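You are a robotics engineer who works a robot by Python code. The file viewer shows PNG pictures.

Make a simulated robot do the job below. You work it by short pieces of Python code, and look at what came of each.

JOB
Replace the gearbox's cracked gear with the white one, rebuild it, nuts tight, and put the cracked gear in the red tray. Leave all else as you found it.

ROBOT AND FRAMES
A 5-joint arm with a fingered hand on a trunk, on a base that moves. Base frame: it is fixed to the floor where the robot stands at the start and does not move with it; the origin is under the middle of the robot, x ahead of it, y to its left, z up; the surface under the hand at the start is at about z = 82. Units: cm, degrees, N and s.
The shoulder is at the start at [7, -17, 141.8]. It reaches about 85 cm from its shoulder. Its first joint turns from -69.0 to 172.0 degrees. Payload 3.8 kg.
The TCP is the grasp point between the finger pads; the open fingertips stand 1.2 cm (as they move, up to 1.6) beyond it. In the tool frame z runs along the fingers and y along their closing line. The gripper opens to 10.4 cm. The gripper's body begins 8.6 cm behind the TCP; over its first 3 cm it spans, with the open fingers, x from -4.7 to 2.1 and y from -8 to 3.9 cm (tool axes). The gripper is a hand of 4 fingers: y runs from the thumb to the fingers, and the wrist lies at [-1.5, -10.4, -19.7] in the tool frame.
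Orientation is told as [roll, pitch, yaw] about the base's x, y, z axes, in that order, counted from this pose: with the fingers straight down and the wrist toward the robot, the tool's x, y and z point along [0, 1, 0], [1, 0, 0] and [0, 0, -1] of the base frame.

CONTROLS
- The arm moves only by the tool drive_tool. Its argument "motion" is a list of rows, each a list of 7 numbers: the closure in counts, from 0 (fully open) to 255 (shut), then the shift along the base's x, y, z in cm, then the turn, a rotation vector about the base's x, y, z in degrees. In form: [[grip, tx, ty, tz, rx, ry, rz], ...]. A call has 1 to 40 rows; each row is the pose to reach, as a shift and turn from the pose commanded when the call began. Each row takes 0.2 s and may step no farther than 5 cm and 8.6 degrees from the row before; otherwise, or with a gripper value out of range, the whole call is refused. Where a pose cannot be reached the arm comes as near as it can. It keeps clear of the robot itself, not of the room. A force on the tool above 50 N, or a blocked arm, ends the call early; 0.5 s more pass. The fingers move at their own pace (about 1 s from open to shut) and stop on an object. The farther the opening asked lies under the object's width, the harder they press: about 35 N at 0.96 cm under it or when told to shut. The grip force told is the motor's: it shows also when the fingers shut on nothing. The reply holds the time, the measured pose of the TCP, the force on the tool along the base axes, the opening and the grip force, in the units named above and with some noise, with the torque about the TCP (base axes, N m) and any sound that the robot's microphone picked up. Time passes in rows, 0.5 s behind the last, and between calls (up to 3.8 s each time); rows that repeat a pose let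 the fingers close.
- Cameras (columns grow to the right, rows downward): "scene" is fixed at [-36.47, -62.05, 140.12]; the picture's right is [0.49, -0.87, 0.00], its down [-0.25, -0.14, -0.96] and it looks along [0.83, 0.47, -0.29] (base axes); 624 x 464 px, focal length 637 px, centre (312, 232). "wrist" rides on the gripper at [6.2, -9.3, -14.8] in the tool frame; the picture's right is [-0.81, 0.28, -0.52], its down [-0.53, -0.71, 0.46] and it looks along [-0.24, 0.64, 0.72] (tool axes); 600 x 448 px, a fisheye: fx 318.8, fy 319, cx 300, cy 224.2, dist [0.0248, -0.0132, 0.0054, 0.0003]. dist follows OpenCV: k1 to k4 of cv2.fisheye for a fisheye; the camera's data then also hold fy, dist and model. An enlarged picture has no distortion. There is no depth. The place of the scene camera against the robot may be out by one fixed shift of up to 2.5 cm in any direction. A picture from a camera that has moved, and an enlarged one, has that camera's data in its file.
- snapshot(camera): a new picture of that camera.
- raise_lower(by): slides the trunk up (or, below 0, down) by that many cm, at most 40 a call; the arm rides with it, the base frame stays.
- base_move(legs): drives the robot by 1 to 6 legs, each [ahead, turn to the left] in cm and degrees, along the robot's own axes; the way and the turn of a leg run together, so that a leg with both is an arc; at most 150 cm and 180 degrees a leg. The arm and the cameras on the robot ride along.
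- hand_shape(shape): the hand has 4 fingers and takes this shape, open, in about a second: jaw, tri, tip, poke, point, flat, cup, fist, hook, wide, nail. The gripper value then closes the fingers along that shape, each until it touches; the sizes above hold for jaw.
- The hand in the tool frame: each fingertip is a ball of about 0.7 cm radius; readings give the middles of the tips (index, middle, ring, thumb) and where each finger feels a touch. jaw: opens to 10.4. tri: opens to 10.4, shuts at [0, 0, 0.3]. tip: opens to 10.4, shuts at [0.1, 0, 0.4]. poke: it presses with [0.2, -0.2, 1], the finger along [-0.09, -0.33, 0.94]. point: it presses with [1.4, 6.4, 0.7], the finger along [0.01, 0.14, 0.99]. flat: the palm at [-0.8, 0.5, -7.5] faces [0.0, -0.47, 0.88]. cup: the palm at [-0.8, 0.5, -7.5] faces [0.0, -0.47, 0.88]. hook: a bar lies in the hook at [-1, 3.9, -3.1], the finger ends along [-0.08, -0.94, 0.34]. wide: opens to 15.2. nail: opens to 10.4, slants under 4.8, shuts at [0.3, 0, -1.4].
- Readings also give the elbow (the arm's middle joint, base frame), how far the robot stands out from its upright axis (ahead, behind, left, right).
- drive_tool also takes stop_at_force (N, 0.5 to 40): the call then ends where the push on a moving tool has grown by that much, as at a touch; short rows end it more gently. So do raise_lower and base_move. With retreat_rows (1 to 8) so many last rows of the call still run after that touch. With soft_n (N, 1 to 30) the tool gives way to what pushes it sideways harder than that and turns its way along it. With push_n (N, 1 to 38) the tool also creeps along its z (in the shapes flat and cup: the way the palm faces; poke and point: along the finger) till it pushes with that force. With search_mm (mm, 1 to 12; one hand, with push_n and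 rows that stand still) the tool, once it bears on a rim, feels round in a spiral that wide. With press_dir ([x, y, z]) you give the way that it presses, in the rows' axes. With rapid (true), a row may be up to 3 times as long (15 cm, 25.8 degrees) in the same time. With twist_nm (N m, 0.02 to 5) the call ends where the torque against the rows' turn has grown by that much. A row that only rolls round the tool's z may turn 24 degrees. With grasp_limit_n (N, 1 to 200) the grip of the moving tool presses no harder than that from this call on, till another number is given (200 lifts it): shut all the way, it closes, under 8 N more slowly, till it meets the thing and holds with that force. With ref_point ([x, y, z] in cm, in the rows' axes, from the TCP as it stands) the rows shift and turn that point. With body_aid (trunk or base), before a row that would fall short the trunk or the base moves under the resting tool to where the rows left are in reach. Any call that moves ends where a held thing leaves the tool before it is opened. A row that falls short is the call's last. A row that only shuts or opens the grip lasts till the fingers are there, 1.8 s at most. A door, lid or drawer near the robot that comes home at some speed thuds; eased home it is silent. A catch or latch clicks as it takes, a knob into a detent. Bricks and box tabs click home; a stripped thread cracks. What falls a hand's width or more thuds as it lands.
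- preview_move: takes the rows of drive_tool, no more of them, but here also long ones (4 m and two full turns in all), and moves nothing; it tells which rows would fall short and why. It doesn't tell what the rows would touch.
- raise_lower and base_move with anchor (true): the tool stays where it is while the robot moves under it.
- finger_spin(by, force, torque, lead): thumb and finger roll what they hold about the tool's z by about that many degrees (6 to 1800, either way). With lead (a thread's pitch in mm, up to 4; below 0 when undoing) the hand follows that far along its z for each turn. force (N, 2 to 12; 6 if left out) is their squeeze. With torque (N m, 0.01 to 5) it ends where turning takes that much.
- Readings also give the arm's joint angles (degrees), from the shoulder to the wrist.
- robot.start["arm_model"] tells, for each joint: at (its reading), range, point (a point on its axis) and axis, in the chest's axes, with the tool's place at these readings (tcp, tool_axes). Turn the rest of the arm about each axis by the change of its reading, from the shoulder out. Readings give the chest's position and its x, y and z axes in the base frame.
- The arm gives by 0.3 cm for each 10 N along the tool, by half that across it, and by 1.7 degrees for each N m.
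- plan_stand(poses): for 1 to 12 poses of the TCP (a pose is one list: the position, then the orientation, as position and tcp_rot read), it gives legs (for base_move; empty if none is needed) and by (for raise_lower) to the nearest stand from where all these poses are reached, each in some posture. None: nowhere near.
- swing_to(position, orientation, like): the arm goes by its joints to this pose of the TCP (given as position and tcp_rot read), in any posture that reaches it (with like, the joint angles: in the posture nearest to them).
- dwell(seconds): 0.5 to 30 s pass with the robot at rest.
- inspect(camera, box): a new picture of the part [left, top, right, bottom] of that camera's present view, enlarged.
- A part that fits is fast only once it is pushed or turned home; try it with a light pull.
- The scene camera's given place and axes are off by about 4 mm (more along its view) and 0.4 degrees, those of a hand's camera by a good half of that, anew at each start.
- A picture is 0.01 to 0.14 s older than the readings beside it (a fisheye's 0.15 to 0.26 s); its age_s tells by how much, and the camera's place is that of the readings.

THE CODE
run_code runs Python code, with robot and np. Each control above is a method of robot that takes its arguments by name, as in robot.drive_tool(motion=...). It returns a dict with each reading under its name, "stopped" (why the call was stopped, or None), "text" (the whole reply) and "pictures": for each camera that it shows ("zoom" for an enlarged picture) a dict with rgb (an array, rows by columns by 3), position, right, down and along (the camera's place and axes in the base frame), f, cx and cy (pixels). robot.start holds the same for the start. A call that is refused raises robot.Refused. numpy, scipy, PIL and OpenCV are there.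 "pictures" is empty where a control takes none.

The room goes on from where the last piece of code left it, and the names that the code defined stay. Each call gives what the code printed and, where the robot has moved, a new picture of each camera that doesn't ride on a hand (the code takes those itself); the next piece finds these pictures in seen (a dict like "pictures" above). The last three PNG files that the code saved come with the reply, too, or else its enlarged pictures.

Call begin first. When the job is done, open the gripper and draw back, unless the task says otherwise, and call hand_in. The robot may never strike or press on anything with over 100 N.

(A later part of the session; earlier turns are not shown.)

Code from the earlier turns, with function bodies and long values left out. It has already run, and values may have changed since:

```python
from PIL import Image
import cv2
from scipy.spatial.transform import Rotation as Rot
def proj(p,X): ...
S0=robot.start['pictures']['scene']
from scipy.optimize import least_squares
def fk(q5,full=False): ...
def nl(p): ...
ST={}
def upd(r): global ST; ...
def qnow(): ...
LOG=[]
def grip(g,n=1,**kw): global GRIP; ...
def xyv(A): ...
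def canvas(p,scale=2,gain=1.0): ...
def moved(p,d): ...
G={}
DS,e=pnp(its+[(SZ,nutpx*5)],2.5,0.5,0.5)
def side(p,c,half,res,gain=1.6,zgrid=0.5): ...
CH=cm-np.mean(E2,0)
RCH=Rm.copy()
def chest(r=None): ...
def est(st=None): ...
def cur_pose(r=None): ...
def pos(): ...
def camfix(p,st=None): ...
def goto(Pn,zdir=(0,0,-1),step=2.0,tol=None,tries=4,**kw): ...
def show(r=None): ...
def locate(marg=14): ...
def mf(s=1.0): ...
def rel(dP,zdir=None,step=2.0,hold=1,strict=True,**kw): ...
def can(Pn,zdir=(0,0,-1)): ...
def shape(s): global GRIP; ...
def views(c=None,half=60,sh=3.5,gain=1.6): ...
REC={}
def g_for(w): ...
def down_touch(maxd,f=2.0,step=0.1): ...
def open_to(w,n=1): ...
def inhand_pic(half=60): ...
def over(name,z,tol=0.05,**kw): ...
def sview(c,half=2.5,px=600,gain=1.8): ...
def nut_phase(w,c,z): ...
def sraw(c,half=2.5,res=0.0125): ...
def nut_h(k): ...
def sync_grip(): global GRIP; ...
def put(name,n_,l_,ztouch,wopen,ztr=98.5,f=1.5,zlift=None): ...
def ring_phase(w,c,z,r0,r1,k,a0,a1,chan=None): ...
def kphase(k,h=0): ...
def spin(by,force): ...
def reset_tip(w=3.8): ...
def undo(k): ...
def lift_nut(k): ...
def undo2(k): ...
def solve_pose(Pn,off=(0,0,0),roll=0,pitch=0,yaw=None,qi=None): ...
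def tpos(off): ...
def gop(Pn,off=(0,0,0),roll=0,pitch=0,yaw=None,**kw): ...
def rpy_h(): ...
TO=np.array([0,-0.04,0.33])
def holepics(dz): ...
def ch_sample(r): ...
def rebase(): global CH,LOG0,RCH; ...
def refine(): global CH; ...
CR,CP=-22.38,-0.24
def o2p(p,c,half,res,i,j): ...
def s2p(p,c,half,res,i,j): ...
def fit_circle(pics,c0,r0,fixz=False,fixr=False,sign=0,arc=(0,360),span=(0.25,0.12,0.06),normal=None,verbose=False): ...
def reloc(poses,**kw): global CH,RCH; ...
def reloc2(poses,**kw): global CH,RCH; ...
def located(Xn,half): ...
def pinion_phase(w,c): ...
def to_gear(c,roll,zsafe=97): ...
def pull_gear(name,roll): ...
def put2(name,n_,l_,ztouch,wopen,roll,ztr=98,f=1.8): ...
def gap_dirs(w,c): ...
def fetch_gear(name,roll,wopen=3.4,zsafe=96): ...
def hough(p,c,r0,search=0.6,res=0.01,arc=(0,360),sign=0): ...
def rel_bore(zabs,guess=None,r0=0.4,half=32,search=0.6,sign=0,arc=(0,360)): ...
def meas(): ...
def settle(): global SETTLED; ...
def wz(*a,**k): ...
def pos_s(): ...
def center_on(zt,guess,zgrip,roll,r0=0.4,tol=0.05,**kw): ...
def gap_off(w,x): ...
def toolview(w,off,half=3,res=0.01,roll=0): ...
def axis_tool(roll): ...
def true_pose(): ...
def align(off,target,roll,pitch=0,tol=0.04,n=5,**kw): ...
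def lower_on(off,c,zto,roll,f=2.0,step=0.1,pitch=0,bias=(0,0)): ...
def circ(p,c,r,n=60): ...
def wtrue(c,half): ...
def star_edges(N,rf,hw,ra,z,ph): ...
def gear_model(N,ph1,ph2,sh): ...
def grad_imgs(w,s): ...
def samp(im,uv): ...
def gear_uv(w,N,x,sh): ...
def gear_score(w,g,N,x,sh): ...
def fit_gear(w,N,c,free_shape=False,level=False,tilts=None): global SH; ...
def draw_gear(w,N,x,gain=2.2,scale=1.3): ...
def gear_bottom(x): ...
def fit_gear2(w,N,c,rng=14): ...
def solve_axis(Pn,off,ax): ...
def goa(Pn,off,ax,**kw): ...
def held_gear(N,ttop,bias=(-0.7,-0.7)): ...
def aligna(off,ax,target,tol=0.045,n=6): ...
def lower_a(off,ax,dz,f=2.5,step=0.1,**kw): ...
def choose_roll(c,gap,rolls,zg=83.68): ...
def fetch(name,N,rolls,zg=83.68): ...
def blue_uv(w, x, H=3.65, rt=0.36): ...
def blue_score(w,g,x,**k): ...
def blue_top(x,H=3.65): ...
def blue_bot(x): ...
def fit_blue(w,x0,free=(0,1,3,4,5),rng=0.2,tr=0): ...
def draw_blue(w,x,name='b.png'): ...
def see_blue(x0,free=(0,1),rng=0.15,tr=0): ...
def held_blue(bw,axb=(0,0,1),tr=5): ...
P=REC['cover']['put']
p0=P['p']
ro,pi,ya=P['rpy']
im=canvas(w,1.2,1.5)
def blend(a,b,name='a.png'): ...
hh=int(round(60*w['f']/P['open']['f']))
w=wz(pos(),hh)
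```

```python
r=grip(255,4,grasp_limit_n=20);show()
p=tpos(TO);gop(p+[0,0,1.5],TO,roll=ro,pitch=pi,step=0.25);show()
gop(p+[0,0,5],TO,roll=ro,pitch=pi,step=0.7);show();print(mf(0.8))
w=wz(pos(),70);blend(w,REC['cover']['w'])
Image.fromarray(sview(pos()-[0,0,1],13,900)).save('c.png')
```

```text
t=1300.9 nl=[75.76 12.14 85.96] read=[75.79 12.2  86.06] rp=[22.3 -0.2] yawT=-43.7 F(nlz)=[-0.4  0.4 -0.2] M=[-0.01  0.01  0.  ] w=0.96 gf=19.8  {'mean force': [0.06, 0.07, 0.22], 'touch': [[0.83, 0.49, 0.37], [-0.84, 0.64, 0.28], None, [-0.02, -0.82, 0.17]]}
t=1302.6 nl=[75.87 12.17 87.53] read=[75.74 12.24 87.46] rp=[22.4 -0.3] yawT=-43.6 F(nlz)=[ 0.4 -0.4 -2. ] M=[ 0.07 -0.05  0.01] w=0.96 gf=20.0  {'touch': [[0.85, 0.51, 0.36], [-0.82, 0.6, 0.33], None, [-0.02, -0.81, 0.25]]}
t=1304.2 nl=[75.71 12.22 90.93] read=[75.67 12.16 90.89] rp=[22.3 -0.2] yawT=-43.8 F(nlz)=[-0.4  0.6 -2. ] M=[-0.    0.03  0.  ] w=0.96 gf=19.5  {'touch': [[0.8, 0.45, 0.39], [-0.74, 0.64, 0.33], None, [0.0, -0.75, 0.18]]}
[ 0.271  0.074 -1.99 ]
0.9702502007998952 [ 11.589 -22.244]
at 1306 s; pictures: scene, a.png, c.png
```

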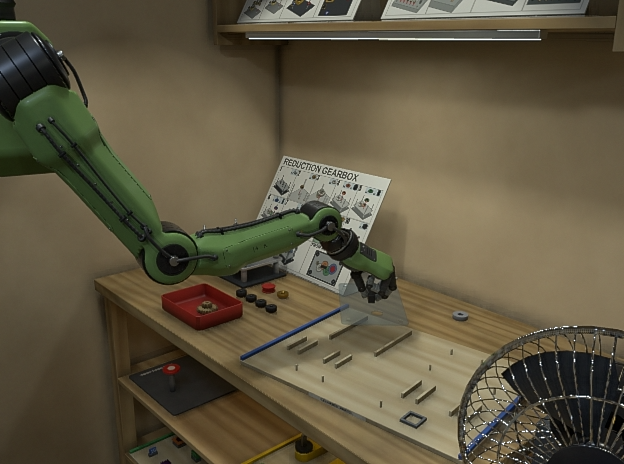

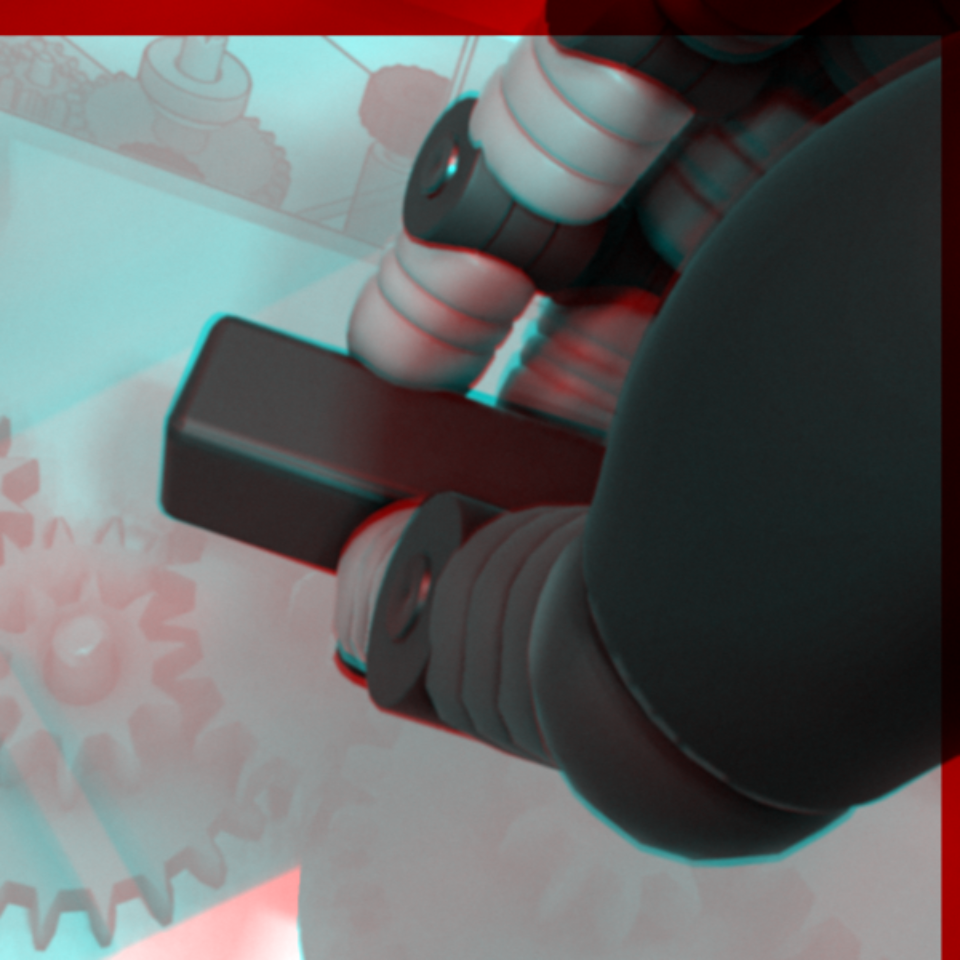

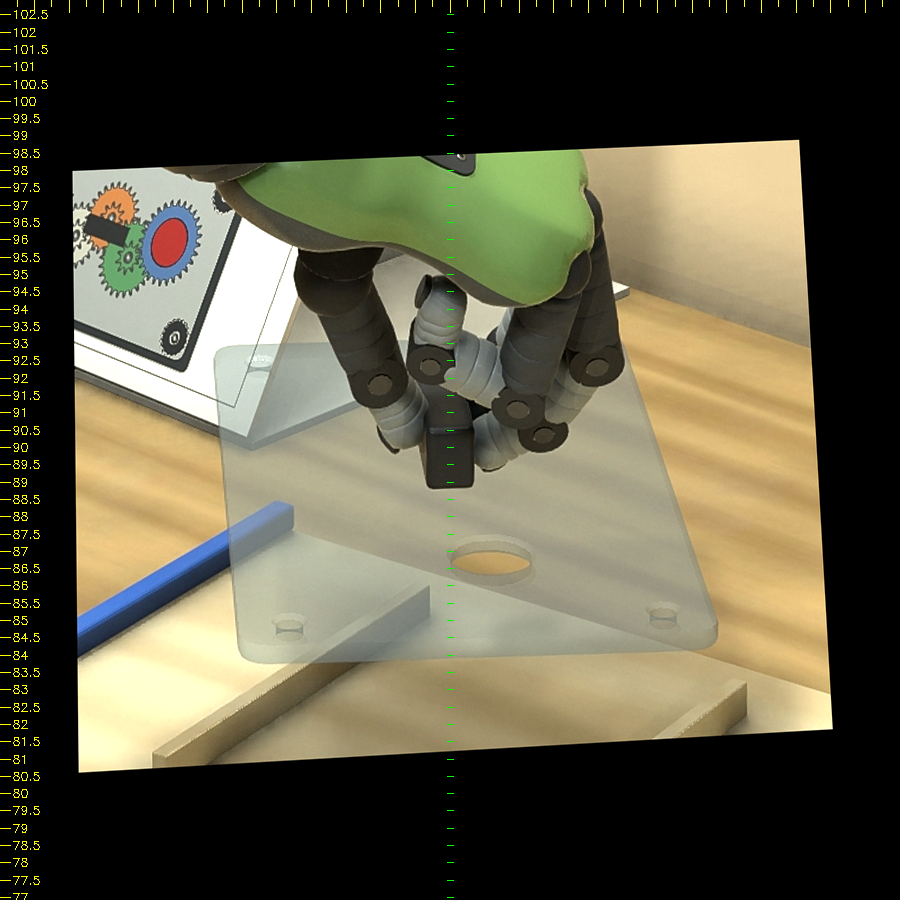

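```python
gop([73.5,13.7,96],TO,roll=ro,pitch=pi,step=1.0);gop([71.2,15.3,99.6],TO,roll=ro,pitch=pi,step=1.0);show()
r=upd(robot.base_move(legs=[[0,41.7]]));print(r['stopped']);rebase();show()
kw=dict(off=TO,roll=ro,pitch=pi)
reloc2([[75.9,60.7,99.6],[75.9,60.2,99.0],[75.5,60.7,98.5]],**kw)
show();print(rpy_h())
```

```text
t=1308.5 nl=[ 71.24  15.17 100.03] read=[ 71.2   15.18 100.01] rp=[22.5 -0.4] yawT=-41.8 F(nlz)=[-0.1  0.2 -1.4] M=[-0.01 -0.03 -0.05] w=0.95 gf=19.6  {'touch': [[0.83, 0.51, 0.35], [-0.81, 0.72, 0.26], None, [0.05, -0.84, 0.18]]}
None
chest [ 14.052  44.199 135.153] read [ 14.04  44.24 135.18] headT 27.579292027321166
t=1311.6 nl=[ 76.09  60.22 100.09] read=[ 76.1   60.22 100.1 ] rp=[22.2 -0.2] yawT=-0.2 F(nlz)=[-0.3 -0.5 -1. ] M=[-0.01  0.03  0.  ] w=0.95 gf=20.3  {'mean force': [0.1, -0.13, -1.66], 'touch': [[0.77, 0.65, 0.45], [-0.84, 0.61, 0.3], None, [-0.04, -0.79, 0.14]]}
36 0.088 [ 0.038  0.002 -0.02   0.066  0.003 -0.01 ]
44 0.144 [-0.047 -0.039 -0.127  0.001  0.022  0.006]
42 0.099 [ 0.047 -0.012  0.005  0.057  0.011 -0.034]
shift [ 0.012 -0.016 -0.047  0.041  0.012 -0.012] chest [ 14.069  44.188 135.105]
t=1316.5 nl=[75.58 60.54 98.65] read=[75.64 60.49 98.74] rp=[22.2 -0.2] yawT=0.6 F(nlz)=[ 0.  -0.7 -1.1] M=[ 0.03 -0.01  0.02] w=0.91 gf=20.0  {'mean force': [0.66, -0.2, -1.36], 'touch': [[0.97, 0.6, 0.41], [-0.84, 0.6, 0.33], None, [0.12, -0.77, 0.26]]}
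[-22.24  -0.2    0.58]
at 1317 s; pictures: scene, 1485_zoom.png, 1488_zoom.png, 1491_zoom.png
```

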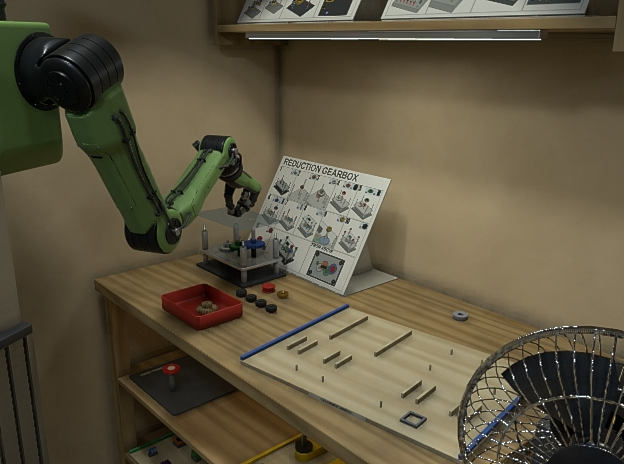

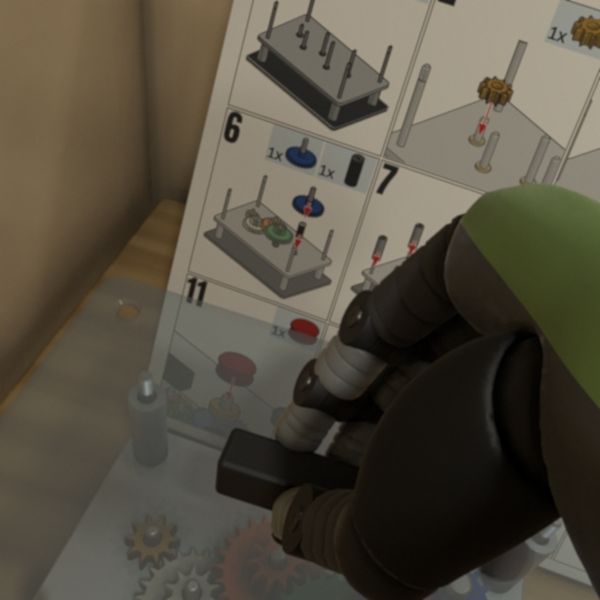

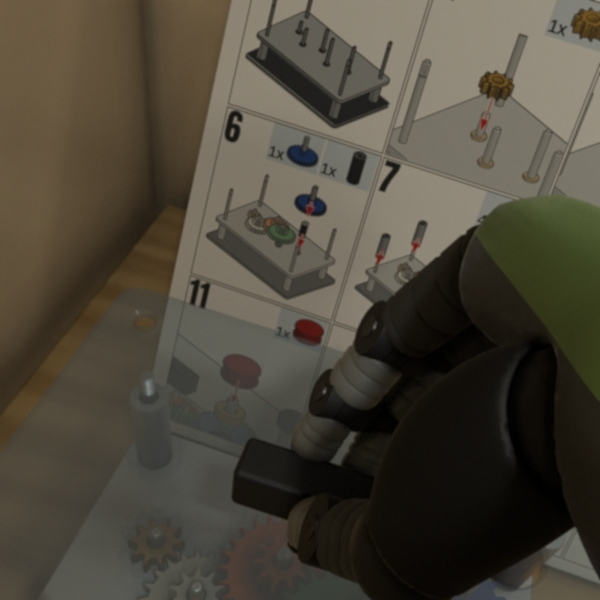

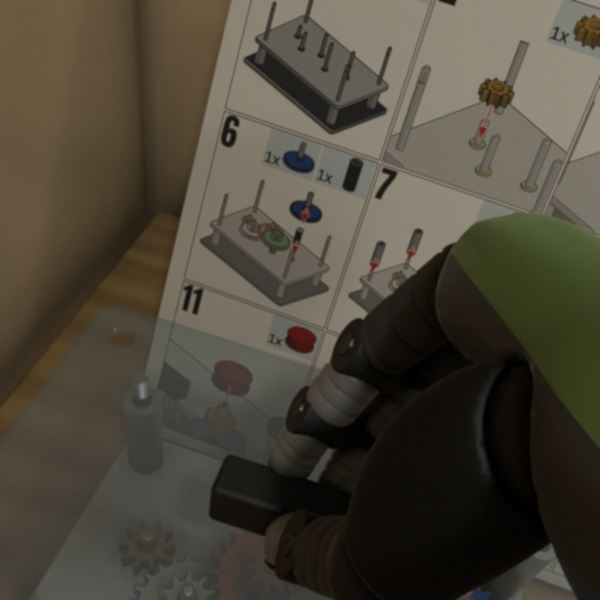

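```python
pc=REC['cover']['p'];print(REC['cover']['h21'][1:],REC['cover']['h06'][1:])
gop(pc+[0,0,3.3],TO,pitch=-0.24,yaw=0.3,step=0.8,tol=0.06)
gop(pc+[0,0,2.1],TO,pitch=-0.24,yaw=0.3,step=0.2,tol=0.05,stop_at_force=2.5);show();print(tpos(TO),rpy_h())
settle();hp=holepics(2.1);ref=REC['cover']['h21'][0]
im=np.vstack([np.hstack([canvas(v,0.8,1.8) for v in hp]),np.hstack([canvas(v,0.8,1.8) for v in ref])]);Image.fromarray(im).save('a.png')
Image.fromarray(np.hstack([sview([*G[k][:2],94],1.6,400) for k in ('FL','BL','FR','BR')])).save('c.png')
```

```text
(array([75.862, 60.78 , 95.929]), array([-22.41,  -0.22,   0.39])) (array([75.972, 60.723, 94.489]), array([-22.43,  -0.32,   0.28]))
t=1322.6 nl=[75.92 60.59 96.26] read=[75.99 60.58 96.19] rp=[22.  -0.4] yawT=0.8 F(nlz)=[-0.5 -0.6 -1.6] M=[ 0.02 -0.02  0.05] w=0.91 gf=20.0  {'touch': [[0.96, 0.66, 0.38], [-0.94, 0.52, 0.38], None, [0.04, -0.76, 0.21]]}
[75.881 60.71  95.958] [-22.01  -0.42   0.77]
at 1323 s; pictures: scene, a.png, c.png
```

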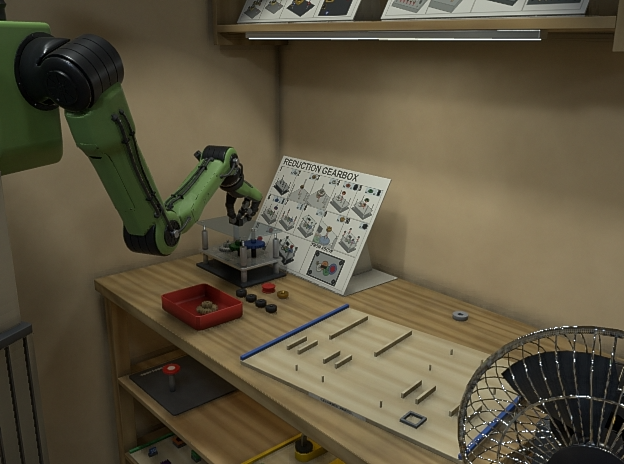

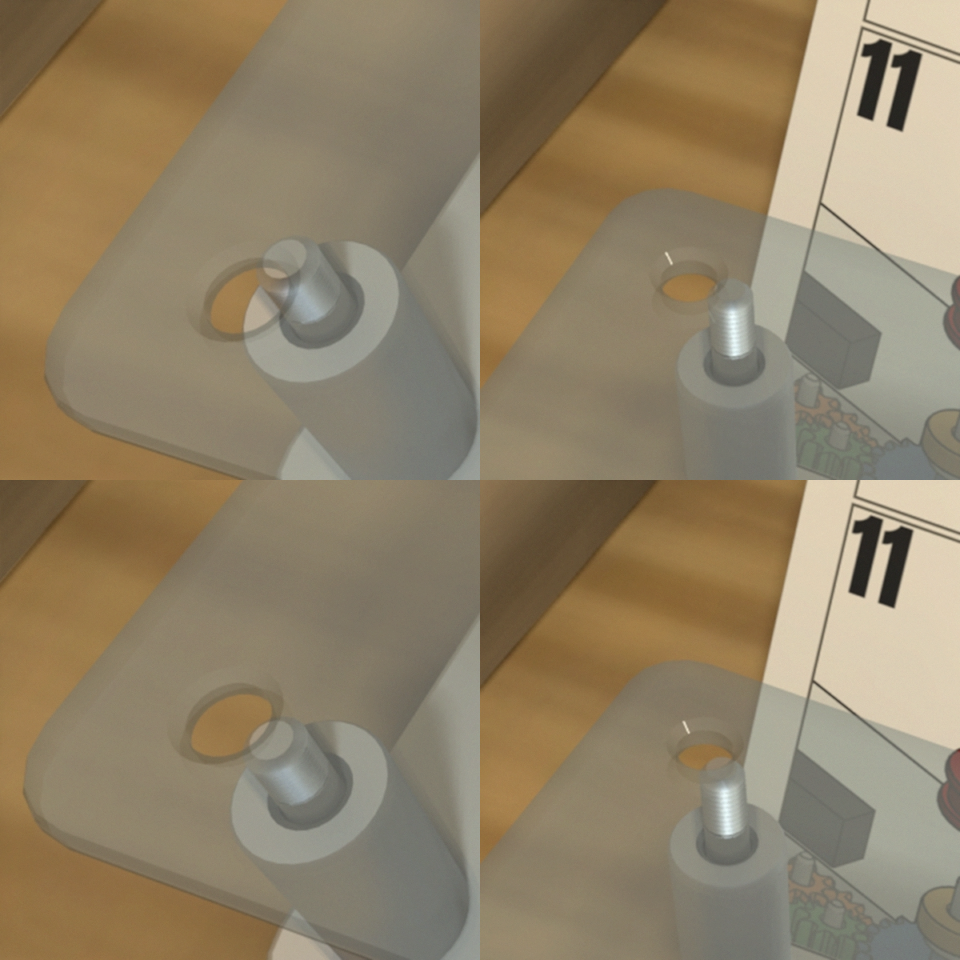

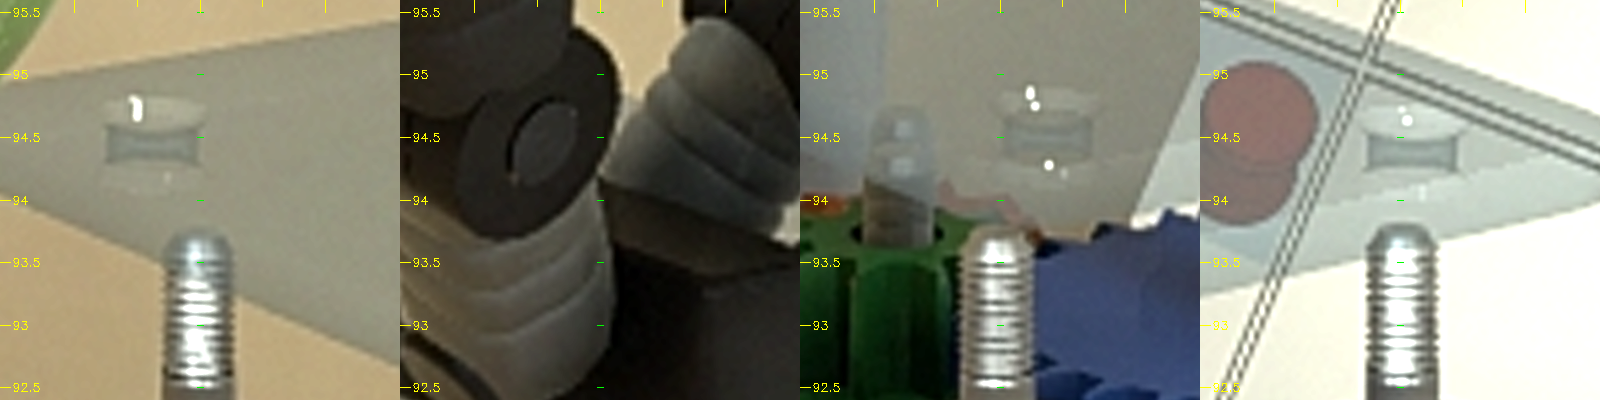

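```python
ST_={k:np.r_[G[k][:2],93.78] for k in ('FL','BL','FR','BR')};CC=np.mean(list(ST_.values()),0)
Sc=moved(S0,DS);scam=nl(Sc['position'])
def side_axes(c):
    d=c-scam;d[2]=0;d/=np.linalg.norm(d);return np.array([d[1],-d[0],0]),d
def cover_fit(wobs,sobs,pics,z0):
    def holes(x):
        R=Rot.from_rotvec(np.radians(x[3:])).as_matrix();return {k:np.r_[CC[:2],z0]+x[:3]+R@((ST_[k]-CC)) for k in ST_}
    def f(x):
        H=holes(x);o=[]
        for (k,(hu,su)),p in zip(wobs.items(),pics):
            uv=proj(p,xyv(np.array([H[k],ST_[k]])));o+=list(((uv[0]-uv[1])-(np.array(hu)-np.array(su)))/p['f']*18)
        for k,(u,z) in sobs.items():
            r_,d=side_axes(ST_[k].copy());v=H[k]-scam;t=((ST_[k]-scam)@d)/(v@d);Q=scam+v*t;o+=[(Q-ST_[k])@r_-u,Q[2]-z]
        return np.r_[o,x[3:5]*0.005]
    r=least_squares(f,np.zeros(6));H=holes(r.x);print('res',r.fun.round(2));print('cover shift',r.x[:3].round(2),'rot',r.x[3:].round(2))
    for k in H: print('  ',k,(H[k]-ST_[k]).round(2))
    return r.x,H
wobs={'FL':(np.array([248,298])/.8,np.array([284,258])/.8),'BL':(np.array([209,283])/.8,np.array([254,289])/.8)}
xc,H=cover_fit(wobs,{'FL':(-0.37,94.44),'FR':(0.38,94.52),'BR':(0.08,94.37)},hp,94.45)
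wobs0={'FL':(np.array([230,245])/.8,np.array([272,258])/.8),'BL':(np.array([225,272])/.8,np.array([241,288])/.8)}
_=cover_fit(wobs0,{},ref,94.45)
# yaw at the same roll for other stands
CH0,RCH0=CH.copy(),RCH.copy()
print(ST['robot x, y, heading'],CH)
def yaw_for(dh=0,dz=0,da=0):
    global CH,RCH
    Rz=Rot.from_rotvec([0,0,np.radians(dh)]).as_matrix();RCH=Rz@RCH0;CH=CH0+[0,0,dz]+RCH[:,0]*da
    try:
        P_,z,q,B=solve_pose(pc+[0,0,1],TO,roll=-22.3,pitch=-0.24);o=np.degrees(np.arctan2(B[1,1],B[0,1]))+19.45,q.round(0)
    except Exception as e: o=None
    CH,RCH=CH0.copy(),RCH0.copy();return o
for a in [(0,0,0),(5,0,0),(-5,0,0),(10,0,0),(-10,0,0),(0,3,0),(0,-3,0),(0,0,2),(0,0,-2)]: print(a,yaw_for(*a))
```

```text
res [-0.01 -0.02  0.02  0.03 -0.01  0.01  0.02 -0.02 -0.01  0.02  0.    0.01]
cover shift [-0.15 -0.   -0.02] rot [0.25 1.4  3.  ]
   FL [-0.6  -0.28  0.82]
   BL [-0.62  0.24  0.58]
   FR [ 0.32 -0.25  0.73]
   BR [0.3  0.28 0.49]
res [ 0. -0. -0.  0.  0. -0.]
cover shift [-0.22  0.22 -0.32] rot [ 0.   -0.   -0.77]
   FL [-0.1   0.29  0.35]
   BL [-0.1   0.15  0.35]
   FR [-0.34  0.29  0.35]
   BR [-0.34  0.15  0.35]
[27.97, 36.95, 7.7] [ 27.98   36.981 135.105]
(0, 0, 0) (np.float64(0.33231769885280116), array([ 21.,   0.,  92., -70.,  35.]))
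(5, 0, 0) (np.float64(-2.6836619966194206), array([ 18.,   6.,  96., -72.,  43.]))
(-5, 0, 0) (np.float64(3.17819239283714), array([ 23.,  -5.,  88., -69.,  27.]))
(10, 0, 0) (np.float64(-5.944478895745672), array([ 15.,  13., 100., -74.,  52.]))
(-10, 0, 0) (np.float64(5.894563915460619), array([ 26., -10.,  83., -68.,  20.]))
(0, 3, 0) (np.float64(0.3605511767174008), array([ 19.,   0.,  88., -65.,  35.]))
(0, -3, 0) (np.float64(0.3043512627888525), array([ 22.,   0.,  96., -76.,  35.]))
(0, 0, 2) (np.float64(0.31399841853181343), array([ 18.,   0.,  97., -72.,  35.]))
(0, 0, -2) (np.float64(0.35126837296935776), array([ 24.,   0.,  87., -69.,  35.]))
at 1323 s; pictures: none, as the robot has not moved
```

```python
print(ST['stands out'],ST['robot x, y, heading'],nl(ST['elbow']))
hs=[(round(r['time_s']),r['robot x, y, heading'],r['stands out']) for r in LOG if 'robot x, y, heading' in r]
last=None
for h in hs:
    k=tuple(np.round(np.array(h[1])/2))
    if k!=last: print(h)
    last=k
print([ (round(r['time_s'],1),r['grip_width'],[t[:2] if t else None for t in r.get('touch',[])]) for r in LOG[-22:]])
```

```text
[66.4, 27.2, 30.9, 30.9] [27.97, 36.95, 7.7] [ 41.618  39.152 104.78 ]
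(26, [27.66, 36.88, 7.9], [55.7, 27.2, 30.9, 30.9])
(842, [27.77, 36.99, -33.6], [66.5, 27.2, 30.9, 30.9])
(884, [27.7, 36.81, 8.5], [60.1, 27.2, 30.9, 30.9])
(1291, [27.96, 36.92, -33.2], [67.3, 27.2, 30.9, 30.9])
(1312, [27.97, 36.95, 7.7], [66.5, 27.2, 30.9, 30.9])
[(1292.3, 3.11, []), (1293.9, 3.11, []), (1294.5, 3.11, []), (1297.1, 3.11, []), (1297.8, 3.11, []), (1298.4, 3.11, []), (1300.9, 0.96, [[0.83, 0.49], [-0.84, 0.64], None, [-0.02, -0.82]]), (1302.6, 0.96, [[0.85, 0.51], [-0.82, 0.6], None, [-0.02, -0.81]]), (1304.2, 0.96, [[0.8, 0.45], [-0.74, 0.64], None, [0.0, -0.75]]), (1307.1, 0.95, [[0.71, 0.5], [-0.81, 0.66], None, [0.02, -0.81]]), (1308.5, 0.95, [[0.83, 0.51], [-0.81, 0.72], None, [0.05, -0.84]]), (1311.6, 0.95, [[0.77, 0.65], [-0.84, 0.61], None, [-0.04, -0.79]]), (1313.1, 0.91, [[0.92, 0.54], [-0.83, 0.6], None, [0.06, -0.71]]), (1314.3, 0.91, [[0.94, 0.62], [-0.84, 0.6], None, [0.16, -0.78]]), (1315.9, 0.91, [[0.93, 0.65], [-0.82, 0.55], None, [0.11, -0.76]]), (1317.3, 0.91, [[0.82, 0.67], [-0.72, 0.53], None, [0.06, -0.71]]), (1318.2, 0.86, [[0.93, 0.65], [-0.81, 0.62], None, [0.06, -0.85]]), (1318.8, 0.86, [[0.94, 0.58], [-0.86, 0.64], None, [0.05, -0.78]]), (1320.6, 0.92, [[0.93, 0.58], [-1.01, 0.61], None, [-0.01, -0.75]]), (1321.2, 0.92, [[0.85, 0.57], [-1.0, 0.71], None, [0.03, -0.85]]), (1322.0, 0.91, [[0.86, 0.61], [-0.95, 0.53], None, [-0.02, -0.82]]), (1322.6, 0.91, [[0.96, 0.66], [-0.94, 0.52], None, [0.04, -0.76]])]
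at 1323 s; pictures: none, as the robot has not moved
```

```python
Mt=np.array([nl(v) for v in np.eye(3)]).T   # base -> table
def set_cover(xc,z0):
    global CO,CR
    T,R=est();Rt=Mt@R;Rc=Rot.from_rotvec(np.radians(xc[3:])).as_matrix()
    CO=Rt.T@(np.r_[CC[:2],z0]+xc[:3]-nl(T));CR=Rt.T@Rc
def cover_now():
    T,R=est();Rt=Mt@R;return nl(T)+Rt@CO,Rot.from_matrix(Rt@CR).as_rotvec(degrees=True)
def solve_cover(Pn,yaw=0):
    def f(q):
        P_,A=fk(q);B=Mt@RCH@A;c=nl(CH+RCH@P_)+B@CO;rv=Rot.from_matrix(B@CR).as_rotvec()
        return np.r_[c-Pn,30*rv[1],30*(rv[2]-np.radians(yaw))]
    r=least_squares(f,qnow(),xtol=1e-10,ftol=1e-10);P_,A=fk(r.x);B=Mt@RCH@A
    return nl(CH+RCH@P_),(RCH@A)[:,2],Rot.from_matrix(B@CR).as_rotvec(degrees=True)
set_cover(xc,94.45);print(Mt,CO,cover_now())
Pq,zq,rv=solve_cover(np.r_[CC[:2],94.85]);print(Pq,rv)
goto(pos()+[0,0,0.4],est()[1][:,2],step=0.3)
goto(Pq,zq,step=0.2,stop_at_force=2.5,tol=0.05);show();print(cover_now())
def holeview(dz):
    settle();hp=[wz([*G[k][:2],93.9],24) for k in ('FL','BL')]
    Image.fromarray(np.hstack([canvas(v,1.2,1.8) for v in hp])).save('a.png')
    Image.fromarray(np.hstack([sview([*G[k][:2],94],1.6,400) for k in ('FL','FR','BR')])).save('c.png');return hp
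hp=holeview(0)
```

```text
[[ 0.943 -0.333  0.   ]
 [ 0.333  0.943  0.   ]
 [ 0.     0.     1.   ]] [-1.247 -0.148  1.469] (array([75.794, 59.98 , 94.434]), array([0.247, 1.402, 3.   ]))
[76.062 60.467 96.717] [3.788 0.    0.   ]
t=1326.3 nl=[76.04 60.5  96.71] read=[76.08 60.6  96.72] rp=[25.8 -1.7] yawT=-2.5 F(nlz)=[ 0.3  0.  -2.2] M=[ 0.    0.02 -0.01] w=0.75 gf=20.0  {'touch': [[0.9, 0.46, 0.41], [-1.0, 0.63, 0.35], None, [0.01, -0.75, 0.26]]}
(array([75.929, 60.025, 94.845]), array([ 3.996, -0.059, -0.103]))
at 1327 s; pictures: scene, a.png, c.png
```

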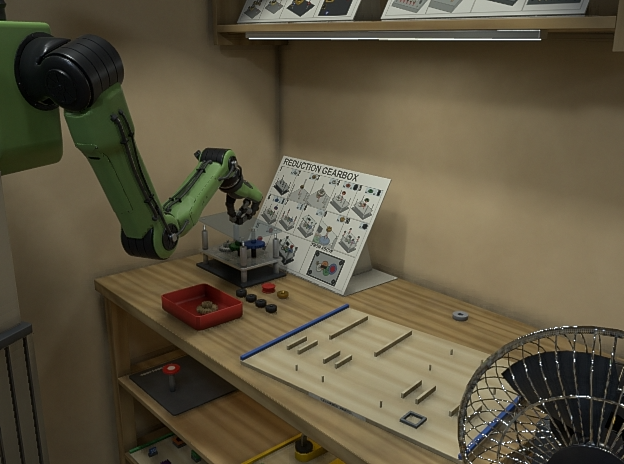

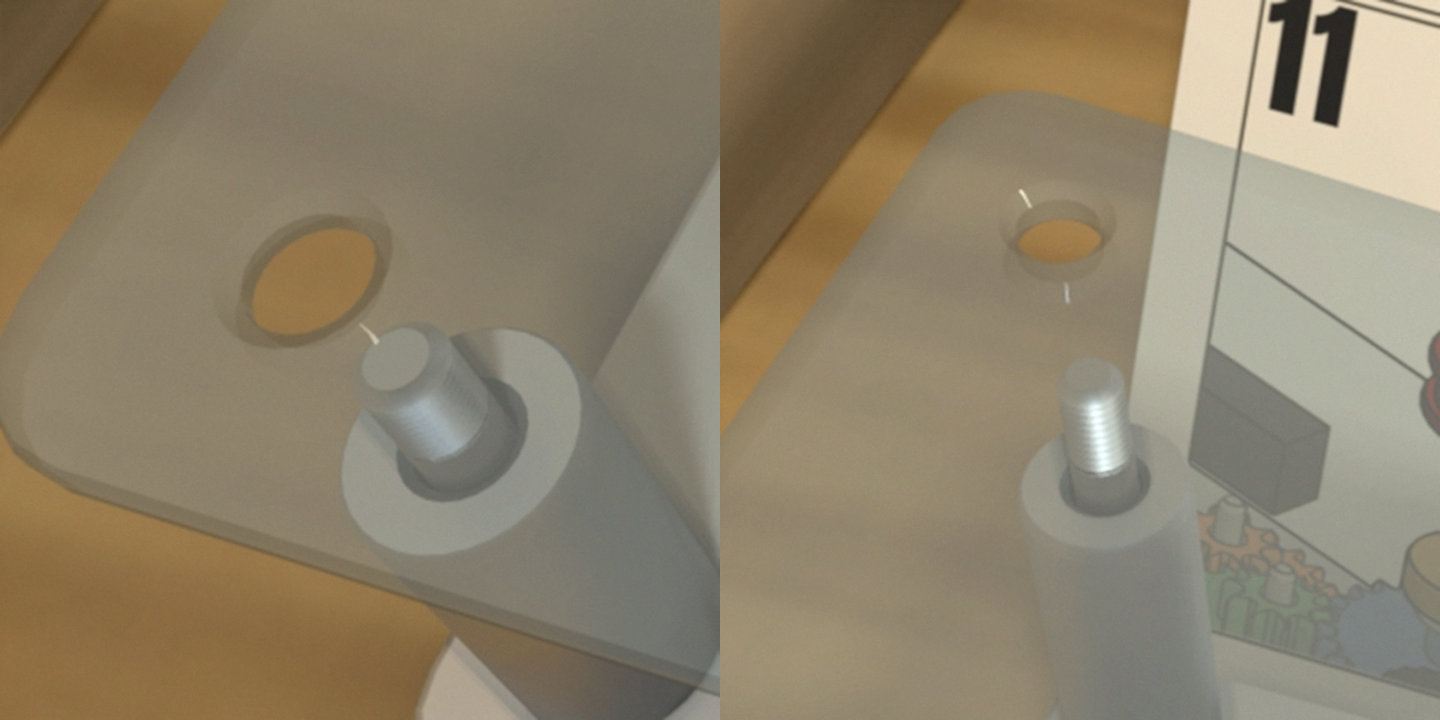

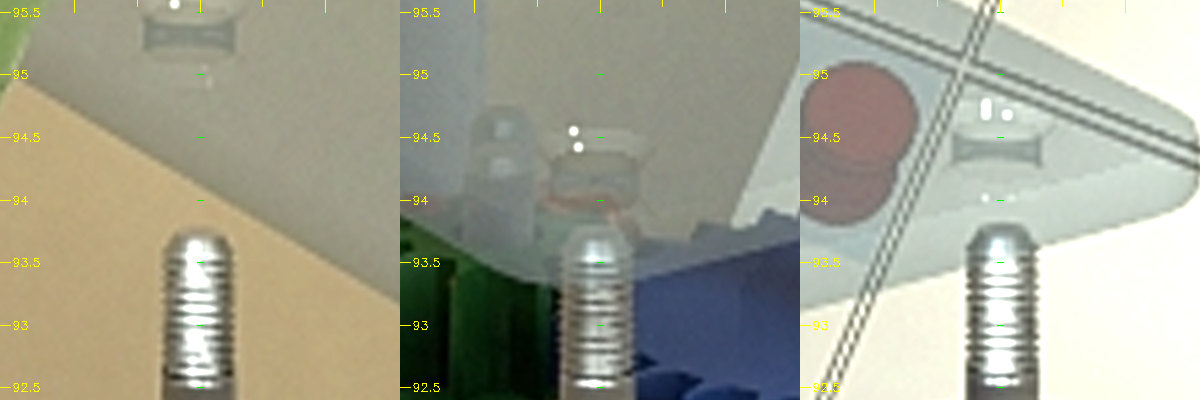

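```python
wobs={'FL':(np.array([314,281])/1.2,np.array([396,358])/1.2),'BL':(np.array([339,241])/1.2,np.array([371,376])/1.2)}
xc,H=cover_fit(wobs,{'FL':(-0.07,95.32),'FR':(-0.03,94.16),'BR':(-0.02,94.4)},hp,94.85)
set_cover(xc,94.85);print(CO)
```

```text
res [-0.   -0.01  0.01  0.01 -0.    0.    0.02 -0.01 -0.02  0.01  0.02 -0.01]
cover shift [-0.04  0.04  0.01] rot [ 3.91 -1.4   0.26]
   FL [-0.08  0.    1.56]
   BL [-0.09  0.04  1.8 ]
   FR [0.01 0.04 0.36]
   BR [0.01 0.08 0.61]
[-1.237 -0.164  1.451]
at 1327 s; pictures: none, as the robot has not moved
```

```python
zq=est()[1][:,2]
r=goto(pos()+[0.04,-0.04,-0.9],zq,step=0.07,stop_at_force=2.5);show();print(cover_now())
if not r['stopped']:
    r=goto(pos()+[0.0,0,-0.75],zq,step=0.07,stop_at_force=2.5);show();print(cover_now())
print(mf(0.7))
hp=holeview(0)
```

```text
t=1329.9 nl=[76.2  60.47 95.91] read=[76.19 60.38 95.81] rp=[25.8 -1.9] yawT=-2.5 F(nlz)=[ 0.2  0.2 -2. ] M=[0. 0. 0.] w=0.75 gf=19.8  {'touch': [[0.92, 0.51, 0.39], [-1.06, 0.62, 0.39], None, [-0.03, -0.83, 0.28]]}
(array([76.071, 59.989, 94.057]), array([ 3.934, -1.502,  0.168]))
t=1332.5 nl=[76.16 60.44 95.12] read=[76.19 60.44 95.11] rp=[25.7 -1.8] yawT=-2.5 F(nlz)=[-0.3  0.1 -1.6] M=[-0.03  0.05 -0.05] w=0.86 gf=20.0  {'touch': [[0.85, 0.44, 0.43], [-0.86, 0.63, 0.3], None, [0.0, -0.94, 0.22]]}
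(array([76.032, 59.962, 93.269]), array([ 3.886, -1.413,  0.169]))
[-0.293  0.289 -1.46 ]
at 1334 s; pictures: scene, a.png, c.png
```

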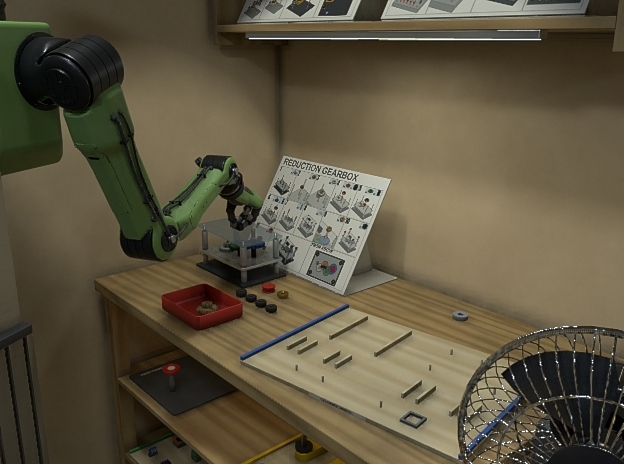

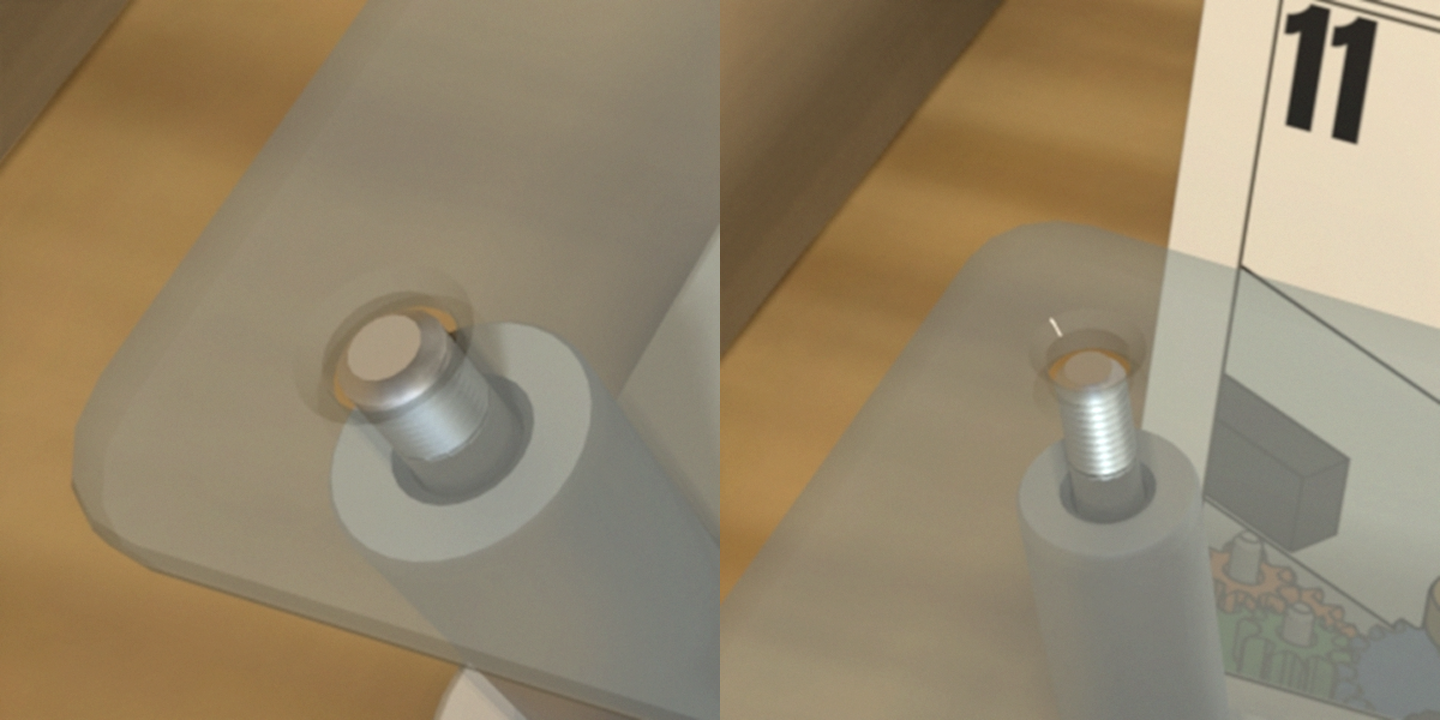

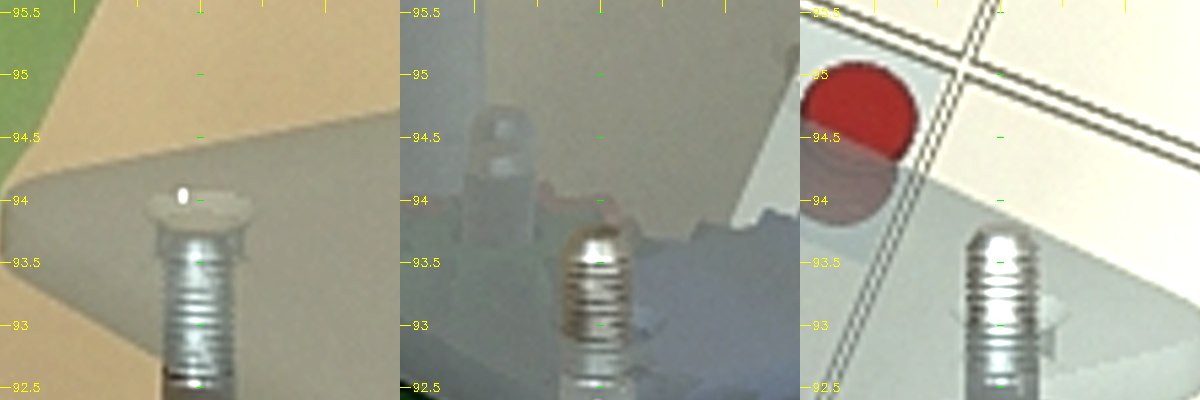

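```python
r=goto(pos()+[0.0,0,-0.85],zq,step=0.06,stop_at_force=3.0);show();print(cover_now())
print(mf(0.7))
hp=holeview(0)
Image.fromarray(np.hstack([sview([*G[k][:2],93],1.6,400) for k in ('FL','FR','BR')])).save('c.png')
```

```text
t=1337.2 nl=[76.12 60.41 94.21] read=[76.19 60.38 94.27] rp=[25.5 -1.1] yawT=-2.6 F(nlz)=[-0.2  0.7 -0.7] M=[-0.06 -0.01 -0.02] w=0.73 gf=19.4  {'touch': [[0.95, 0.5, 0.46], [-0.84, 0.6, 0.37], None, [0.12, -0.84, 0.3]]}
(array([75.965, 59.927, 92.363]), array([ 3.69 , -0.733, -0.001]))
[-0.721  0.901 -1.57 ]
at 1339 s; pictures: scene, a.png, c.png
```

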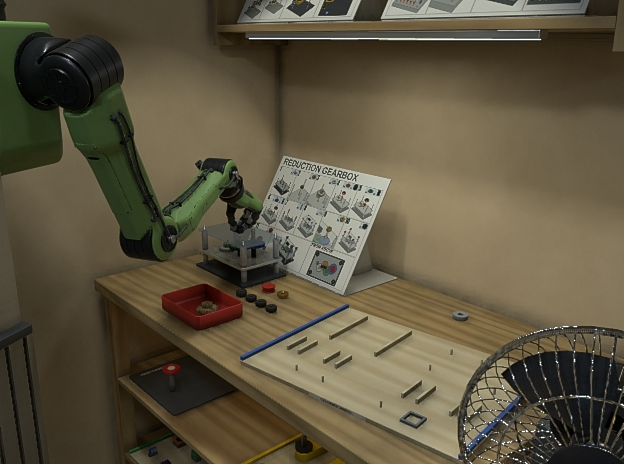

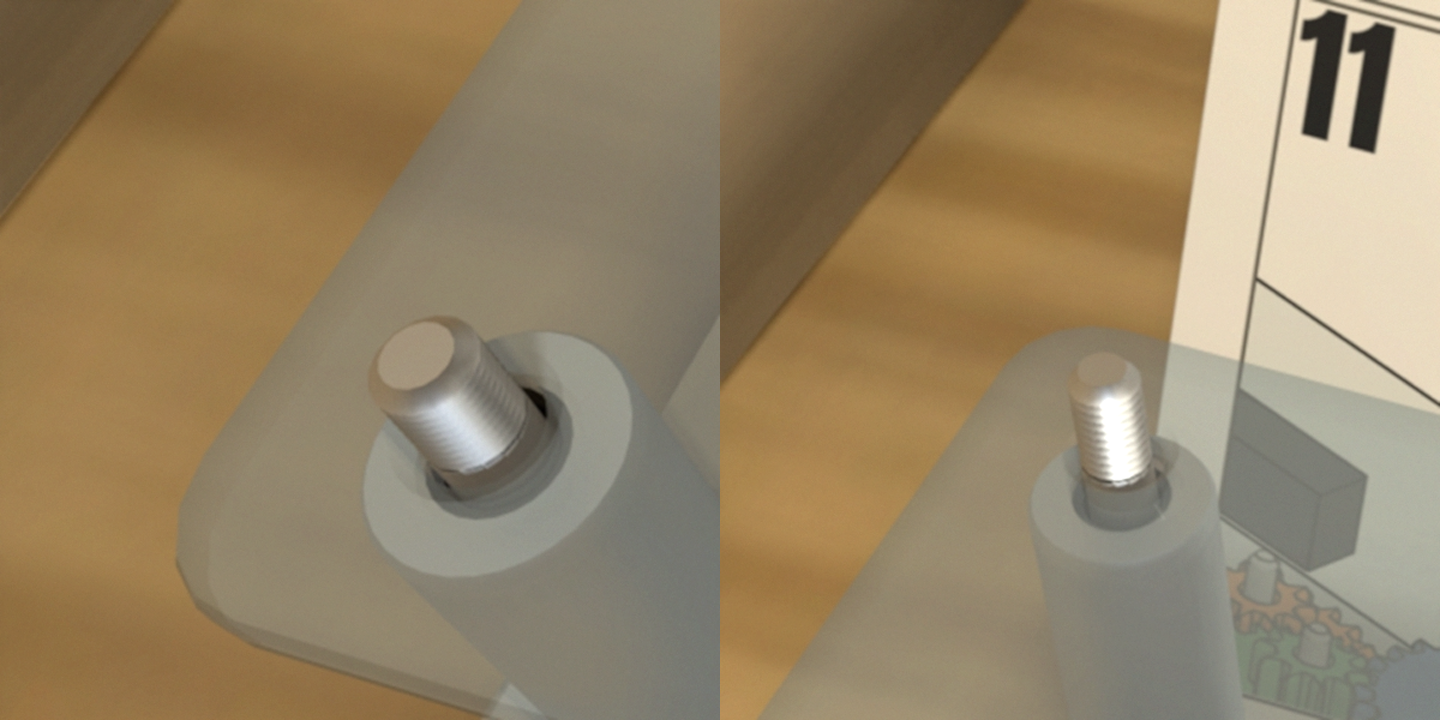

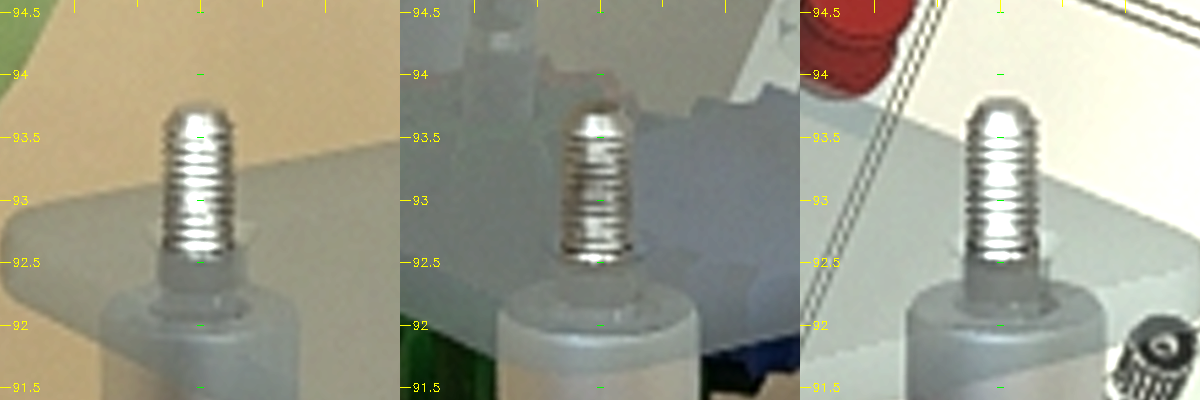

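```python
open_to(3.0,3);show()
goto(pos()+[0,0,2.5],zq,step=0.4,stop_at_force=4);gop([76,60,100],TO,roll=-15,step=1.2);show()
Image.fromarray(np.hstack([sview([*G[k][:2],93],1.6,400) for k in ('FL','FR','BR')]+[sview([76.78,54.9,93.3],2,400)])).save('c.png')
shape('tip');open_to(4.0,2)
gop([78,53,100],TO,roll=0,step=1.5)
w,T,R=wtrue([76.78,54.9,93],45);Image.fromarray(canvas(w,1.3,1.6)).save('a.png')
c,sc=hough(w,np.array([76.78,54.9,94.72]),0.36,0.3);print('shaft',c,sc, fit_circle([w],c,0.36,fixz=True,span=(0.04,)))
c,sc=hough(w,np.array([76.78,54.9,92.6]),1.1,0.3);print('hole',c,sc, fit_circle([w],c,1.1,fixz=True,span=(0.08,0.04)))
print({k:(v if not isinstance(v,dict) else '..') for k,v in REC['bush'].items()})
```

```text
t=1340.1 nl=[76.11 60.41 94.28] read=[76.15 60.36 94.27] rp=[25.6 -1.3] yawT=-2.6 F(nlz)=[-0.1 -0.6  0.4] M=[0.02 0.04 0.01] w=3.22 gf=0.0  {'mean force': [0.43, 0.7, -0.14]}
t=1343.5 nl=[ 76.01  60.   100.41] read=[ 76.09  59.99 100.52] rp=[15.1 -0.2] yawT=7.7 F(nlz)=[-0.2 -0.9  0.3] M=[-0.01 -0.03 -0.02] w=3.22 gf=0.0  
shaft [76.77 54.87 94.72] 0.4405786550393345 (array([76.76 , 54.872, 94.72 ,  0.368]), np.float64(0.006698419114325255), 72)
hole [76.61 54.88 92.6 ] 0.5615976999092265 (array([76.664, 54.872, 92.6  ,  1.08 ]), np.float64(0.013215884979031256), 60)
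{'p': array([76.862, 54.918, 93.486]), 'w': '..', 'put': array([73.532, 39.043, 82.921])}
at 1349 s; pictures: scene, c.png, a.png
```

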